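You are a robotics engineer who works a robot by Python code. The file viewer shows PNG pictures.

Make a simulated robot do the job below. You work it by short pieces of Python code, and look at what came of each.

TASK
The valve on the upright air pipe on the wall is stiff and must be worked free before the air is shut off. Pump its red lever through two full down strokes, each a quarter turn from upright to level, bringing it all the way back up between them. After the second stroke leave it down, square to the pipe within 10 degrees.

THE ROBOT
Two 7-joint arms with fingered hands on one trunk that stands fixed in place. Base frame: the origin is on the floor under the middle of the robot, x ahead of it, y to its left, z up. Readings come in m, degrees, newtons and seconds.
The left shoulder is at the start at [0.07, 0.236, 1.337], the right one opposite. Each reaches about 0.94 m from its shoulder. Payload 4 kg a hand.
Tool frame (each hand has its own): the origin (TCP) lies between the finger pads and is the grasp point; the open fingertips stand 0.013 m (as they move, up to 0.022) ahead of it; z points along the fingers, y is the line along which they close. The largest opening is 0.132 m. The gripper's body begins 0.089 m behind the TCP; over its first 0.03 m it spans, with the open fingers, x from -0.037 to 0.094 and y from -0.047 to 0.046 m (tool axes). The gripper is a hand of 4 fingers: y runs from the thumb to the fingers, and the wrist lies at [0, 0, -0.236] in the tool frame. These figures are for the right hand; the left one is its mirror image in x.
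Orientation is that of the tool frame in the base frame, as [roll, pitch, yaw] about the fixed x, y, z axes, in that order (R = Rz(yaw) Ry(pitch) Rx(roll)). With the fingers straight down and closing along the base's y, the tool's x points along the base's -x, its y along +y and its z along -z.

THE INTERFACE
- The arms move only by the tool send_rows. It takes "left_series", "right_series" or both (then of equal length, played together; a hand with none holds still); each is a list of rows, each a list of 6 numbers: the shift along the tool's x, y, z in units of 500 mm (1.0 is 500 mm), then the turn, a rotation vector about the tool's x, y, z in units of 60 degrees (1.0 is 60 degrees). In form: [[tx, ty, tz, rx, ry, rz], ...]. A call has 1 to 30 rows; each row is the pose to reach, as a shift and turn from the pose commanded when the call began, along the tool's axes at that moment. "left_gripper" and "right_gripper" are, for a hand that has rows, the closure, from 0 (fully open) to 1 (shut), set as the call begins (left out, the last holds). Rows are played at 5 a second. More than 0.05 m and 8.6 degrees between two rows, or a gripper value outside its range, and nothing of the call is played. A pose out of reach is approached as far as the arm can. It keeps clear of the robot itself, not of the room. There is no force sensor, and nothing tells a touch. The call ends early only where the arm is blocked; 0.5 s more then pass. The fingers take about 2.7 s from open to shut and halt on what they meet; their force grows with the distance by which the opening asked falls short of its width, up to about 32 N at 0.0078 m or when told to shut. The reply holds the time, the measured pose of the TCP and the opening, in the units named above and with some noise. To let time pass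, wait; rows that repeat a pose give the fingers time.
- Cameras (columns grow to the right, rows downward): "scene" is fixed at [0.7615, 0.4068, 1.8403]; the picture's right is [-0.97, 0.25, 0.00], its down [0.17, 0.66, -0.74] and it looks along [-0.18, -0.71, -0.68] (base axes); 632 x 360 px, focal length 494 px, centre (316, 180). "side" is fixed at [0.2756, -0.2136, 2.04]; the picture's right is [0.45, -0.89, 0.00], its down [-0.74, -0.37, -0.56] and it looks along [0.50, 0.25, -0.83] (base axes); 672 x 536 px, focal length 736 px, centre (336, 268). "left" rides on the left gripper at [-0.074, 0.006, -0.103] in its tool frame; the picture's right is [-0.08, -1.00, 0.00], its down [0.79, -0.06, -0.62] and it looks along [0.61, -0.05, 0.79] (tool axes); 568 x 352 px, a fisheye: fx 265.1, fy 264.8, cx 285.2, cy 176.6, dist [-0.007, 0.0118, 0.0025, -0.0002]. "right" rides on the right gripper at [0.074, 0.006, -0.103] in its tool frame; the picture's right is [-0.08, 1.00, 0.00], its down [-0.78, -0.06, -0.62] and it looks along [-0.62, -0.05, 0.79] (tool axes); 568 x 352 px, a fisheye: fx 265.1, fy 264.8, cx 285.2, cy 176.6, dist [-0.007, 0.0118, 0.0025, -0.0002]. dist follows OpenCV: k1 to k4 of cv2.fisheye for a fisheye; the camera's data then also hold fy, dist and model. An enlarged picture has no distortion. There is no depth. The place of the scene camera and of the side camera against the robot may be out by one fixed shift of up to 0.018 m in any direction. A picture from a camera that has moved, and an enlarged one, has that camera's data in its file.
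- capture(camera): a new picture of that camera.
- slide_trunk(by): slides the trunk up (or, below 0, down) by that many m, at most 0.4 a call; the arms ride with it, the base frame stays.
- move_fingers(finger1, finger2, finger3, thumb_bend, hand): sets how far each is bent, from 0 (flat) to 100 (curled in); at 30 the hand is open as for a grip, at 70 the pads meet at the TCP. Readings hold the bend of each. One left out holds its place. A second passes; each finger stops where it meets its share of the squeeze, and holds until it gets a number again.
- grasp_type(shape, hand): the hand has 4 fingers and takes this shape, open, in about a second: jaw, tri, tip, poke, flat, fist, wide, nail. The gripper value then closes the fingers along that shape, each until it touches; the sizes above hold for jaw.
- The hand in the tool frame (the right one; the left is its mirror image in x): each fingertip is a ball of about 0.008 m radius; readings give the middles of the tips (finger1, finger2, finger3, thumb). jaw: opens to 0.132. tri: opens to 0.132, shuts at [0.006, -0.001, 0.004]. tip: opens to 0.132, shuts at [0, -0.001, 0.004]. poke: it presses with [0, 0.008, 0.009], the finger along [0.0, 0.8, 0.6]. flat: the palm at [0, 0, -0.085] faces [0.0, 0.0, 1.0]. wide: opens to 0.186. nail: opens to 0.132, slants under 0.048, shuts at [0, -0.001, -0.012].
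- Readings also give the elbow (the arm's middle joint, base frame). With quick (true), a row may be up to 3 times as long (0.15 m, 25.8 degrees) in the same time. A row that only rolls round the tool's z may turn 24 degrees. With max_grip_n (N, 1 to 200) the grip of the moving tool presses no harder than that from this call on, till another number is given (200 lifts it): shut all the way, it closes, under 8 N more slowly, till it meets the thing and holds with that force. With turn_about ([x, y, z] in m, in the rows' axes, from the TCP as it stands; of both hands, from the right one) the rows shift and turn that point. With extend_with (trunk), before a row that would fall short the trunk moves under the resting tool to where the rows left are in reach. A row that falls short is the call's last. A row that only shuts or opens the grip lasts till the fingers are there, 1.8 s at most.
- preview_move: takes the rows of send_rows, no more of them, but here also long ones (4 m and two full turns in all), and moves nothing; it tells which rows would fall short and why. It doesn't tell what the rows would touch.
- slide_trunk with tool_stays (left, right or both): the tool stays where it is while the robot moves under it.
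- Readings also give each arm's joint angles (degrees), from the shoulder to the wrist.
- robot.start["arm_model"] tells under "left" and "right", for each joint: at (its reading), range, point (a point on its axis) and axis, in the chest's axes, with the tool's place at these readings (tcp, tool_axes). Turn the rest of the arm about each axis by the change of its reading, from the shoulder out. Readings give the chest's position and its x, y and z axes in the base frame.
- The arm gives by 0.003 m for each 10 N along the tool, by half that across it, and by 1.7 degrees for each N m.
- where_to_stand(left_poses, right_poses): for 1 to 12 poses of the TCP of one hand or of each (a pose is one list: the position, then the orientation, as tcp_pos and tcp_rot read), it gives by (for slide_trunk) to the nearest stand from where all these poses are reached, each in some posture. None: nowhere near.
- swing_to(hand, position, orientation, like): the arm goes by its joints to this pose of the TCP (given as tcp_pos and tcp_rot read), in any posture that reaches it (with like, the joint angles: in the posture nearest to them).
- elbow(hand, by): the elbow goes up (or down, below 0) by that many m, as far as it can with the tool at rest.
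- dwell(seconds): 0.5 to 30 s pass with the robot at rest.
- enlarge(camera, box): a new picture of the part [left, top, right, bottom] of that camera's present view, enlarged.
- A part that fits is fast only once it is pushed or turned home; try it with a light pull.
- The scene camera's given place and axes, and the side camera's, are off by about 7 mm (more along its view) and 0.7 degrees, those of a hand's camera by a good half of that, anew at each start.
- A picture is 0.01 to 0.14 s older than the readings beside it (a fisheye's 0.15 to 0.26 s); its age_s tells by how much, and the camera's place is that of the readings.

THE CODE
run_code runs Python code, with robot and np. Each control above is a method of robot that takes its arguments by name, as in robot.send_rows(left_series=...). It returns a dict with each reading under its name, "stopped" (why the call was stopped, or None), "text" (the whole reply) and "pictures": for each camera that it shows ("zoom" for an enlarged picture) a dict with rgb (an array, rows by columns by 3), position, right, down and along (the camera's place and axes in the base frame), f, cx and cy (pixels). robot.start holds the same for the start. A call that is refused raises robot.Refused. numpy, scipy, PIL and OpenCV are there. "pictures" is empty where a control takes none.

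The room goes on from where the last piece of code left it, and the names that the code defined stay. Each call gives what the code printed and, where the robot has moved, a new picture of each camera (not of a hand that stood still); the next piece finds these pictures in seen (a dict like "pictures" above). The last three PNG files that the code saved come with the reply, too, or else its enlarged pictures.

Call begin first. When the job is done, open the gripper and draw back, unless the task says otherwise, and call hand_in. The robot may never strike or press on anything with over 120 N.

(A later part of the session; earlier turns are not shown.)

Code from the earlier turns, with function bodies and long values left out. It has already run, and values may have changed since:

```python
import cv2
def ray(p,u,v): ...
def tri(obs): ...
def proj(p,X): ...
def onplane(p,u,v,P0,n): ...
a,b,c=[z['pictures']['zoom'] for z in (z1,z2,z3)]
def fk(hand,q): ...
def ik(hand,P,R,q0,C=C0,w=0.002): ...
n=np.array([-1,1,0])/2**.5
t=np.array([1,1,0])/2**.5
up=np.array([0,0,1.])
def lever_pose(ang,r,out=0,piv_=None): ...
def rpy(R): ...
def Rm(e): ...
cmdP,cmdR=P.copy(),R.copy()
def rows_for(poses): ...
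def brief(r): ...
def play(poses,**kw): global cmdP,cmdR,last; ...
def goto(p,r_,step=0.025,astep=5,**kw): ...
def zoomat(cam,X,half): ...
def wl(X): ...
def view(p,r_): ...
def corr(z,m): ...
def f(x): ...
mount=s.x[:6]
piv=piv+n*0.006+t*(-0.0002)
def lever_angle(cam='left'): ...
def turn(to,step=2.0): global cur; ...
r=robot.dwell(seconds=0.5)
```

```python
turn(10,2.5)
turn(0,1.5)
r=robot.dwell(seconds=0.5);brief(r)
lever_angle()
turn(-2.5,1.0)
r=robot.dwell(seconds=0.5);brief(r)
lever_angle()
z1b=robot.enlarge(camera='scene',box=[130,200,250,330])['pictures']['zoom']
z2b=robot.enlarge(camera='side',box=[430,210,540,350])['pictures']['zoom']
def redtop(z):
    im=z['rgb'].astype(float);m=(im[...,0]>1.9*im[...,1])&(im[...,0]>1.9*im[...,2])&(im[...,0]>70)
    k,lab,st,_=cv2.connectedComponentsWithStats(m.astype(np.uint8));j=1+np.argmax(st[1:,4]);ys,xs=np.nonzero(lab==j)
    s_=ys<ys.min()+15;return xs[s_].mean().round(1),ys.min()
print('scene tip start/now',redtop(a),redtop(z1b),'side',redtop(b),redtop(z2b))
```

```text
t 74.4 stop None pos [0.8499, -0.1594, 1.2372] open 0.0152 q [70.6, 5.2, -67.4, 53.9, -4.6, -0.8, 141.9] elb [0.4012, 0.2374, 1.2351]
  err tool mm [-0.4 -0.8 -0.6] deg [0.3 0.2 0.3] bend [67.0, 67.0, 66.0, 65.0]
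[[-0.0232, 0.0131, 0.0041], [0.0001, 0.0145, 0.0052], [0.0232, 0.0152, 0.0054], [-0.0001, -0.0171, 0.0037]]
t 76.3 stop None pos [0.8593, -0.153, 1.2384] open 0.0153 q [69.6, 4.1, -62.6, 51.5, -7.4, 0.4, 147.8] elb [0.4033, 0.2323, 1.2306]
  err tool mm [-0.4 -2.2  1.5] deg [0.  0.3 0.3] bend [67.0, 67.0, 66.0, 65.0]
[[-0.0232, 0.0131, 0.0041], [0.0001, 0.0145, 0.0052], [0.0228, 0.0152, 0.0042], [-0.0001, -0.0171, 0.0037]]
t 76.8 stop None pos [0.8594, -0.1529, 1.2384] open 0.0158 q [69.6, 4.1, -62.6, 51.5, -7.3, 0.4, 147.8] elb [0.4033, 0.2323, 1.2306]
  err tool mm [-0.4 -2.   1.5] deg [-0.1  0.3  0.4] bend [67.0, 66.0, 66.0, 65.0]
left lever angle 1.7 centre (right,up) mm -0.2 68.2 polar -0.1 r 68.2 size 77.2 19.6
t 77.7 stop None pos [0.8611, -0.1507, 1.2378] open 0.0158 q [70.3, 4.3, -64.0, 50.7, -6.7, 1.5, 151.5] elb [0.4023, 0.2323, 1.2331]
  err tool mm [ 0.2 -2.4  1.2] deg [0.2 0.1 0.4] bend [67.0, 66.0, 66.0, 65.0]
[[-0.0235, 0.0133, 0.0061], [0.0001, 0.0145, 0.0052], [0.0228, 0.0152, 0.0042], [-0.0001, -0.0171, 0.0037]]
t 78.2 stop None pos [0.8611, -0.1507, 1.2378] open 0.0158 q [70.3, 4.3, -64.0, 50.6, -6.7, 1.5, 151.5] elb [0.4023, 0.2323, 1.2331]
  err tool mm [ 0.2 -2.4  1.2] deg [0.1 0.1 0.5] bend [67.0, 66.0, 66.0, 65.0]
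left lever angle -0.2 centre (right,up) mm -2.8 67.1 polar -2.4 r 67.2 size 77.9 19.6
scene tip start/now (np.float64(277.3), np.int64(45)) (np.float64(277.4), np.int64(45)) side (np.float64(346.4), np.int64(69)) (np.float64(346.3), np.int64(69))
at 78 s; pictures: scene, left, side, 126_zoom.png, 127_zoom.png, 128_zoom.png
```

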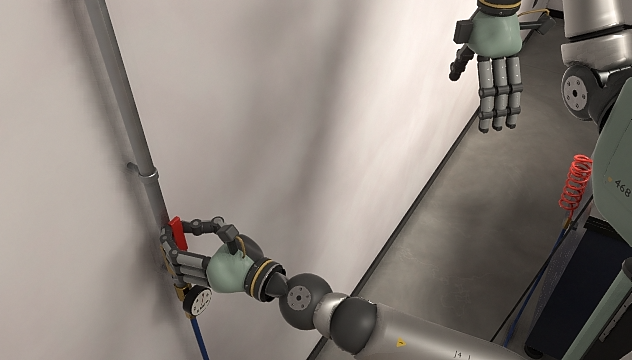

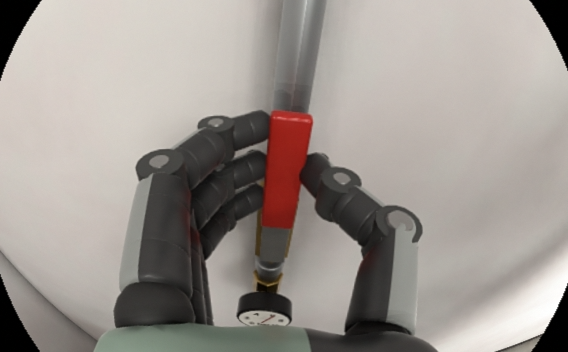

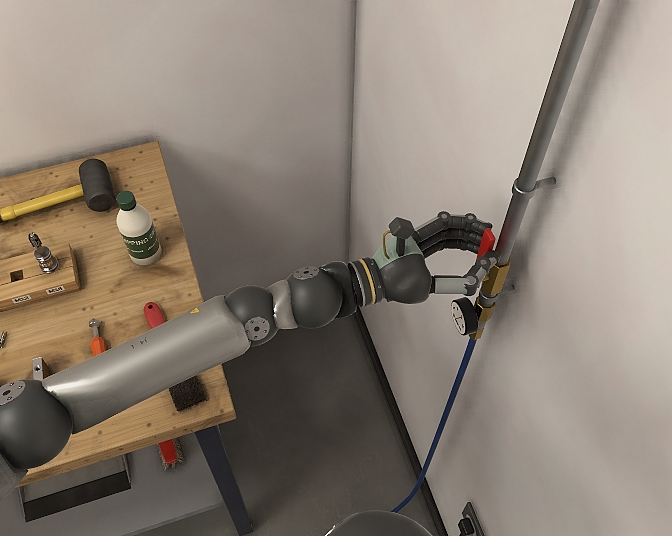

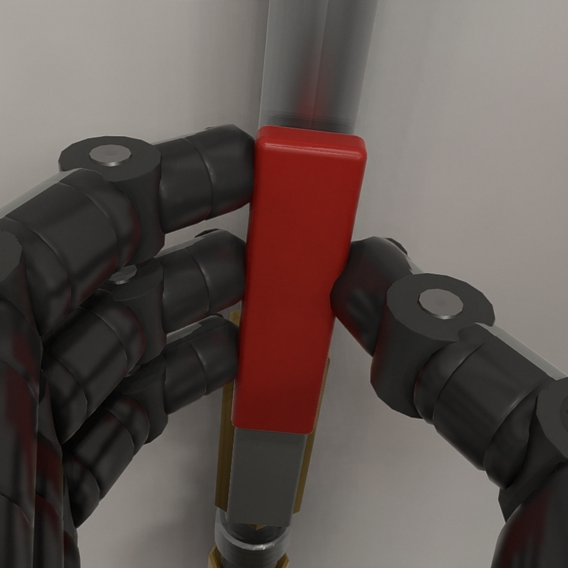

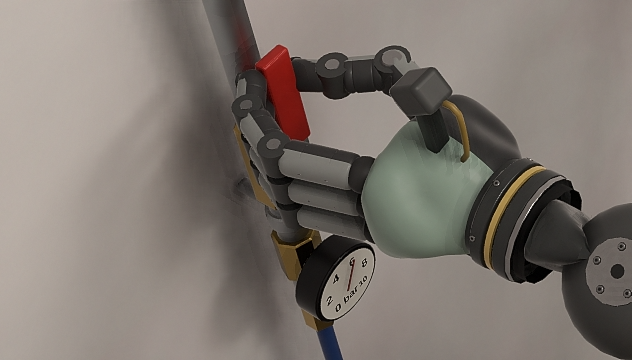

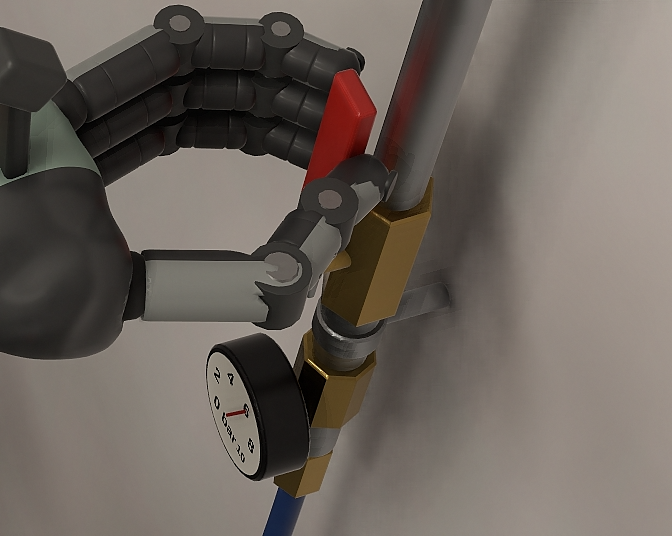

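```python
turn(8,1.5)
turn(45,2.5)
assert not last['stopped']
turn(82,2.5)
assert not last['stopped']
turn(93,1.2)
r=robot.dwell(seconds=0.5);brief(r)
lever_angle();zs=zoomat('scene',piv-t*0.04,55);zd=zoomat('side',piv-t*0.04,70)
```

```text
t 80.0 stop None pos [0.8559, -0.1546, 1.2385] open 0.016 q [70.7, 5.3, -67.3, 53.6, -4.0, -0.9, 144.7] elb [0.4037, 0.2384, 1.2345]
  err tool mm [-0.6  4.4  0.3] deg [-0.5 -0.  -0.6] bend [65.0, 66.0, 67.0, 65.0]
[[-0.0229, 0.0161, 0.0046], [0.0, 0.0153, 0.0053], [0.0227, 0.0136, 0.0045], [0.0003, -0.0159, 0.0026]]
t 83.5 stop None pos [0.8266, -0.1843, 1.2215] open 0.0169 q [74.3, 6.4, -82.8, 58.5, 5.9, -5.4, 119.5] elb [0.4068, 0.2404, 1.2453]
  err tool mm [-0.8  5.7  0.5] deg [-0.5 -0.1 -0.8] bend [65.0, 66.0, 67.0, 65.0]
[[-0.0232, 0.0164, 0.0049], [0.0, 0.0153, 0.0053], [0.0233, 0.0134, 0.0043], [0.0003, -0.0159, 0.0026]]
t 87.0 stop None pos [0.8101, -0.201, 1.1812] open 0.0169 q [77.0, 4.3, -98.5, 57.0, 16.3, -7.9, 92.7] elb [0.4079, 0.2335, 1.2567]
  err tool mm [-0.3  5.2  0.7] deg [-0.3  0.  -0.7] bend [65.0, 66.0, 67.0, 65.0]
[[-0.0229, 0.016, 0.0052], [0.0, 0.0153, 0.0053], [0.0228, 0.0133, 0.0038], [0.0003, -0.0159, 0.0026]]
t 89.4 stop None pos [0.8074, -0.2022, 1.1675] open 0.0161 q [77.9, 3.1, -103.9, 55.0, 19.3, -7.8, 85.7] elb [0.4084, 0.2256, 1.2571]
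  err tool mm [-1.5  5.4 -0.4] deg [-0.3 -0.3 -0.6] bend [65.0, 66.0, 67.0, 65.0]
[[-0.0229, 0.016, 0.0052], [0.0, 0.0153, 0.0053], [0.0231, 0.0129, 0.0051], [-0.0003, -0.0177, 0.0035]]
t 89.9 stop None pos [0.8074, -0.2022, 1.1674] open 0.0161 q [77.9, 3.1, -103.9, 55.0, 19.4, -7.8, 85.7] elb [0.4084, 0.2256, 1.2571]
  err tool mm [-1.5  5.3 -0.4] deg [-0.3 -0.3 -0.6] bend [65.0, 66.0, 67.0, 65.0]
left lever angle 89.3 centre (right,up) mm 90.3 3.4 polar 87.8 r 90.4 size 29.3 19.5
at 90 s; pictures: scene, left, side, 136_zoom.png, 138_zoom.png, 140_zoom.png
```

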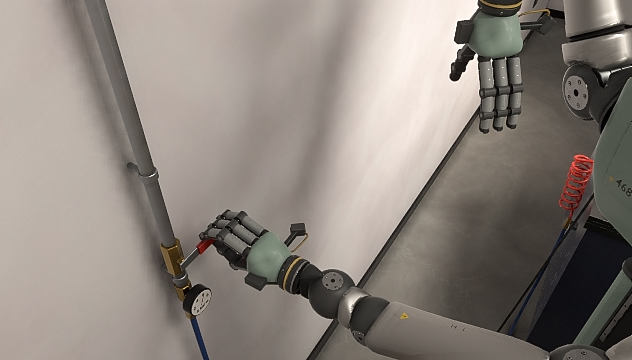

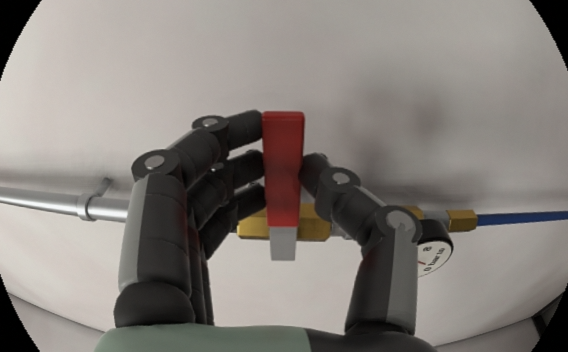

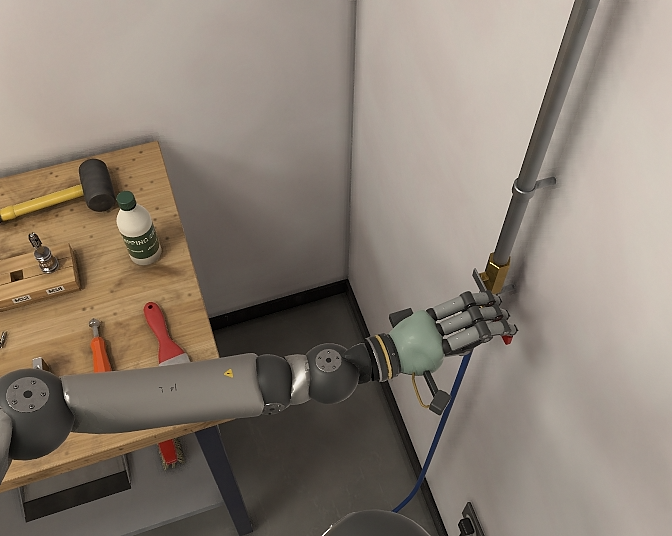

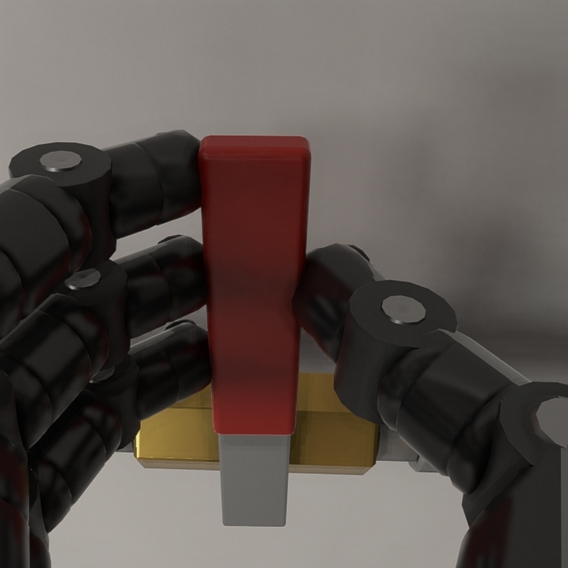

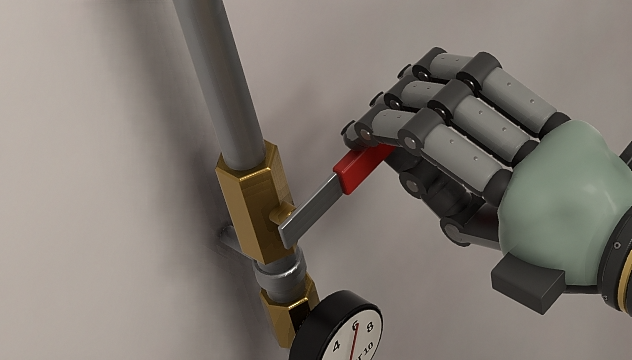

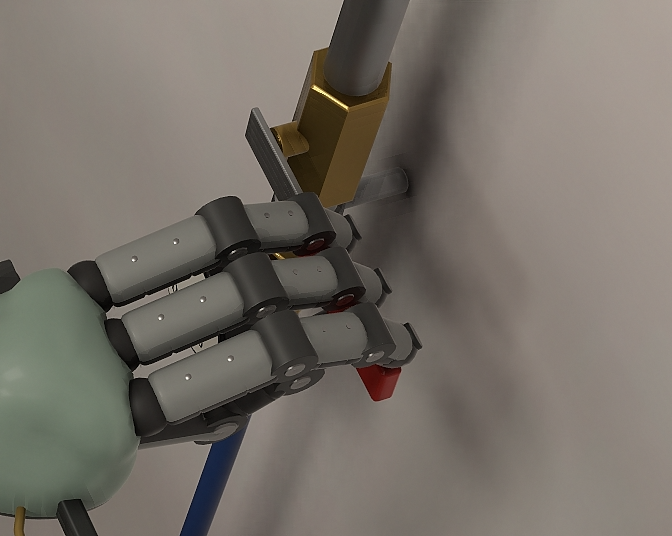

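```python
turn(94.5,0.8)
r=robot.dwell(seconds=0.5);brief(r)
lever_angle()
turn(92,1.0)
play([(cmdP,cmdR)]*6,left_gripper=0.55)
robot.dwell(seconds=0.5)
goto(cmdP+n*0.04,cmdR,step=0.01)
goto(cmdP+n*0.11,cmdR,step=0.025,left_gripper=0.0)
r=robot.dwell(seconds=2);brief(r)
zl=zoomat('left',piv-t*0.04,90);zs=zoomat('scene',piv-t*0.04,55);zd=zoomat('side',piv-t*0.04,70)
```

```text
t 90.7 stop None pos [0.8074, -0.202, 1.1665] open 0.016 q [77.8, 3.0, -104.3, 55.0, 19.8, -8.3, 84.4] elb [0.4078, 0.2249, 1.2563]
  err tool mm [-1.3  6.3 -0.5] deg [-0.3  0.  -0.7] bend [65.0, 66.0, 67.0, 65.0]
[[-0.0229, 0.016, 0.0052], [0.0, 0.0153, 0.0053], [0.0231, 0.0129, 0.0051], [-0.0003, -0.0177, 0.0035]]
t 91.2 stop None pos [0.8073, -0.2019, 1.1664] open 0.016 q [77.8, 2.9, -104.3, 54.9, 19.8, -8.2, 84.4] elb [0.4078, 0.2249, 1.2563]
  err tool mm [-1.3  6.2 -0.7] deg [-0.4 -0.1 -0.5] bend [65.0, 66.0, 67.0, 65.0]
left lever angle 91.7 centre (right,up) mm 90.4 2.2 polar 88.6 r 90.4 size 29.1 19.7
t 92.1 stop None pos [0.8071, -0.2018, 1.1665] open 0.0158 q [77.5, 3.2, -103.4, 55.3, 19.4, -8.1, 85.4] elb [0.4118, 0.2238, 1.2562]
  err tool mm [-1.5  3.1 -0.9] deg [-0.3  0.   0. ] bend [66.0, 66.0, 66.0, 65.0]
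[[-0.0229, 0.016, 0.0052], [0.0, 0.0153, 0.0053], [0.0235, 0.0137, 0.0047], [-0.0003, -0.0177, 0.0035]]
t 95.5 stop None pos [0.8067, -0.2007, 1.1624] open 0.0588 q [77.4, 3.2, -103.4, 55.1, 19.1, -8.0, 85.4] elb [0.4118, 0.2238, 1.2562]
  err tool mm [-1.2 -1.  -1.9] deg [-0.   0.   0.1] bend [52.0, 52.0, 52.0, 52.0]
t 97.6 stop None pos [0.7803, -0.1734, 1.1633] open 0.059 q [79.0, 10.9, -105.6, 68.4, 21.3, -13.3, 84.0] elb [0.4091, 0.2696, 1.2613]
  err tool mm [-0.5 -0.2  0.1] deg [-0.   0.   0.1] bend [52.0, 52.0, 52.0, 52.0]
t 99.0 stop None pos [0.7016, -0.0933, 1.1642] open 0.1303 q [80.7, 28.2, -110.1, 94.7, 27.7, -20.5, 77.1] elb [0.3831, 0.376, 1.2751]
  err tool mm [ 0.5  0.7 -2.2] deg [-0.   0.   0.1] bend [31.0, 30.0, 30.0, 32.0]
t 101.0 stop None pos [0.7017, -0.0933, 1.1642] open 0.1318 q [80.7, 28.2, -110.1, 94.8, 27.7, -20.5, 77.1] elb [0.386, 0.3756, 1.2748]
  err tool mm [ 0.6  0.7 -2.1] deg [-0.  -0.1  0.1] bend [30.0, 30.0, 30.0, 30.0]
at 101 s; pictures: scene, left, side, 153_zoom.png, 155_zoom.png, 157_zoom.png
```

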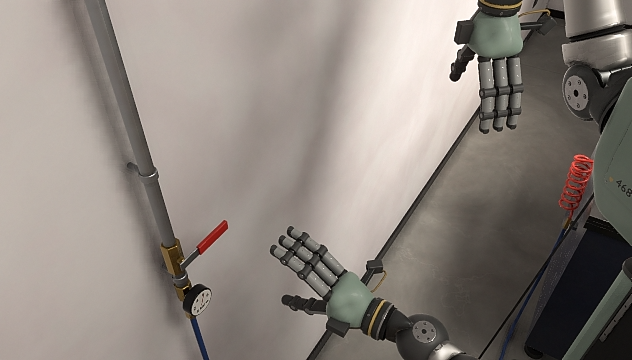

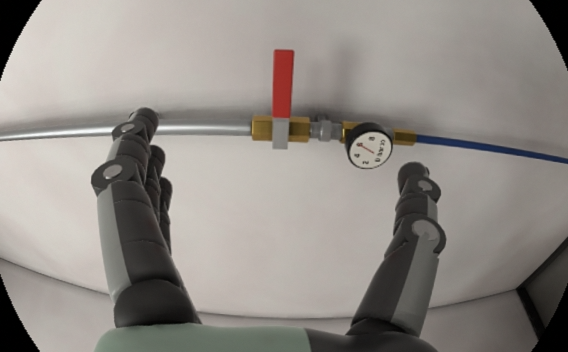

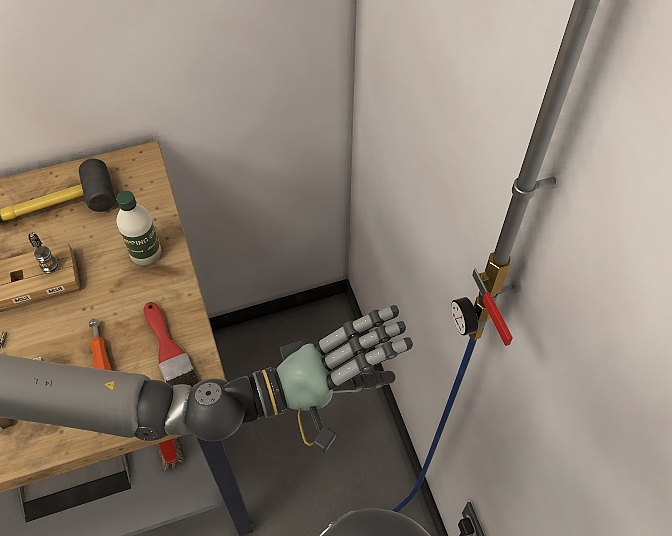

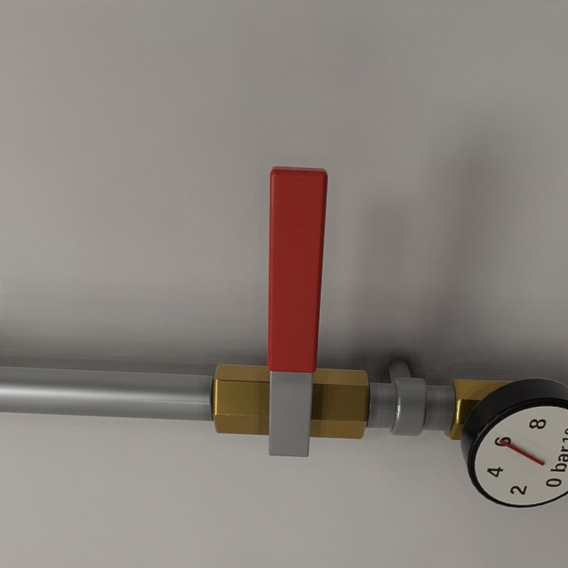

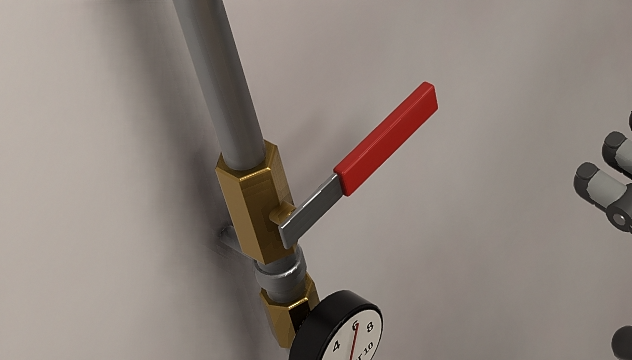

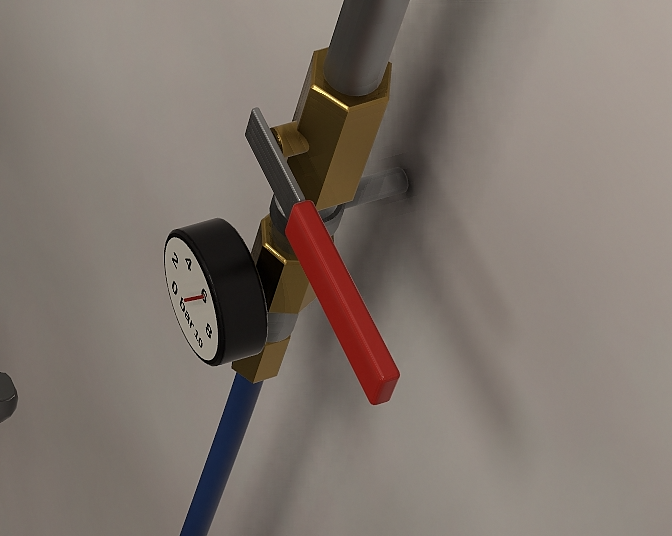

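```python
robot.dwell(seconds=3)
z=lever_angle()
zz=dict(zl);zz['R']=cmdR;zz=corr(zz,mount)
L=[onplane(zz,*uv,piv+n*0.003,n) for uv in ((289,455),(298,172))]
Pp=[onplane(zz,*uv,piv-n*0.03,n) for uv in ((0,389),(445,408))]
d1=L[1]-L[0];d2=Pp[0]-Pp[1]
print('lever to pipe',np.degrees(np.arccos(d1@d2/np.linalg.norm(d1)/np.linalg.norm(d2))))
```

```text
left lever angle 89.7 centre (right,up) mm 65.1 -1.2 polar 91.0 r 65.2 size 74.9 19.7
lever to pipe 89.32482800586372
at 104 s; pictures: scene, side, 161_zoom.png
```

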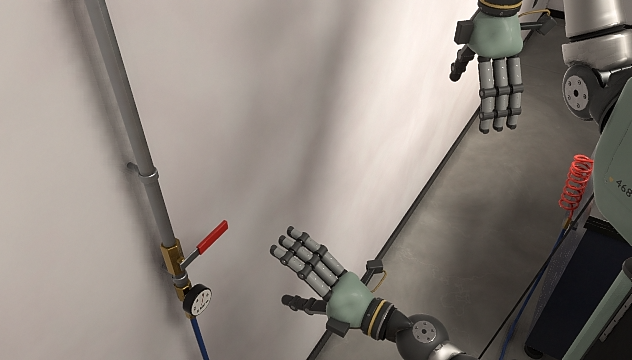

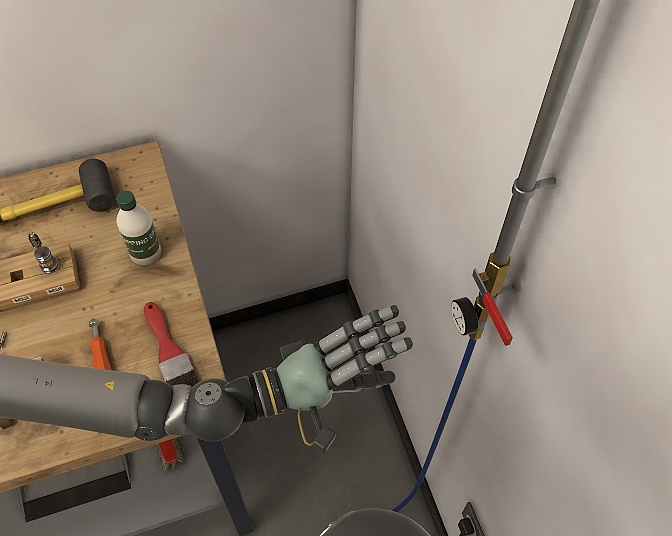

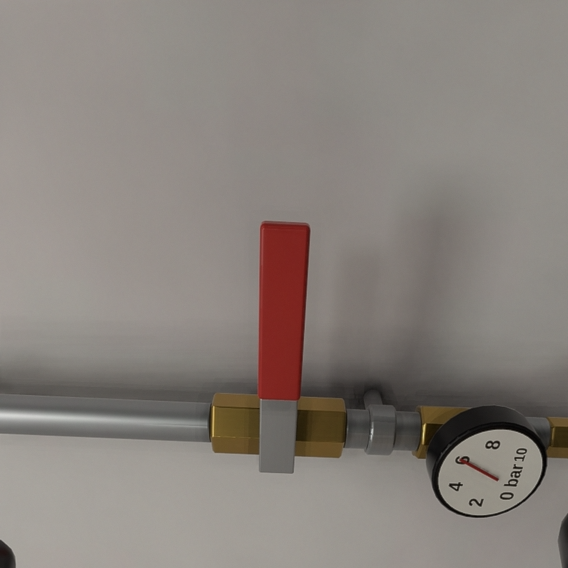

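Request:
hand_in()

```text
Handed in.
```

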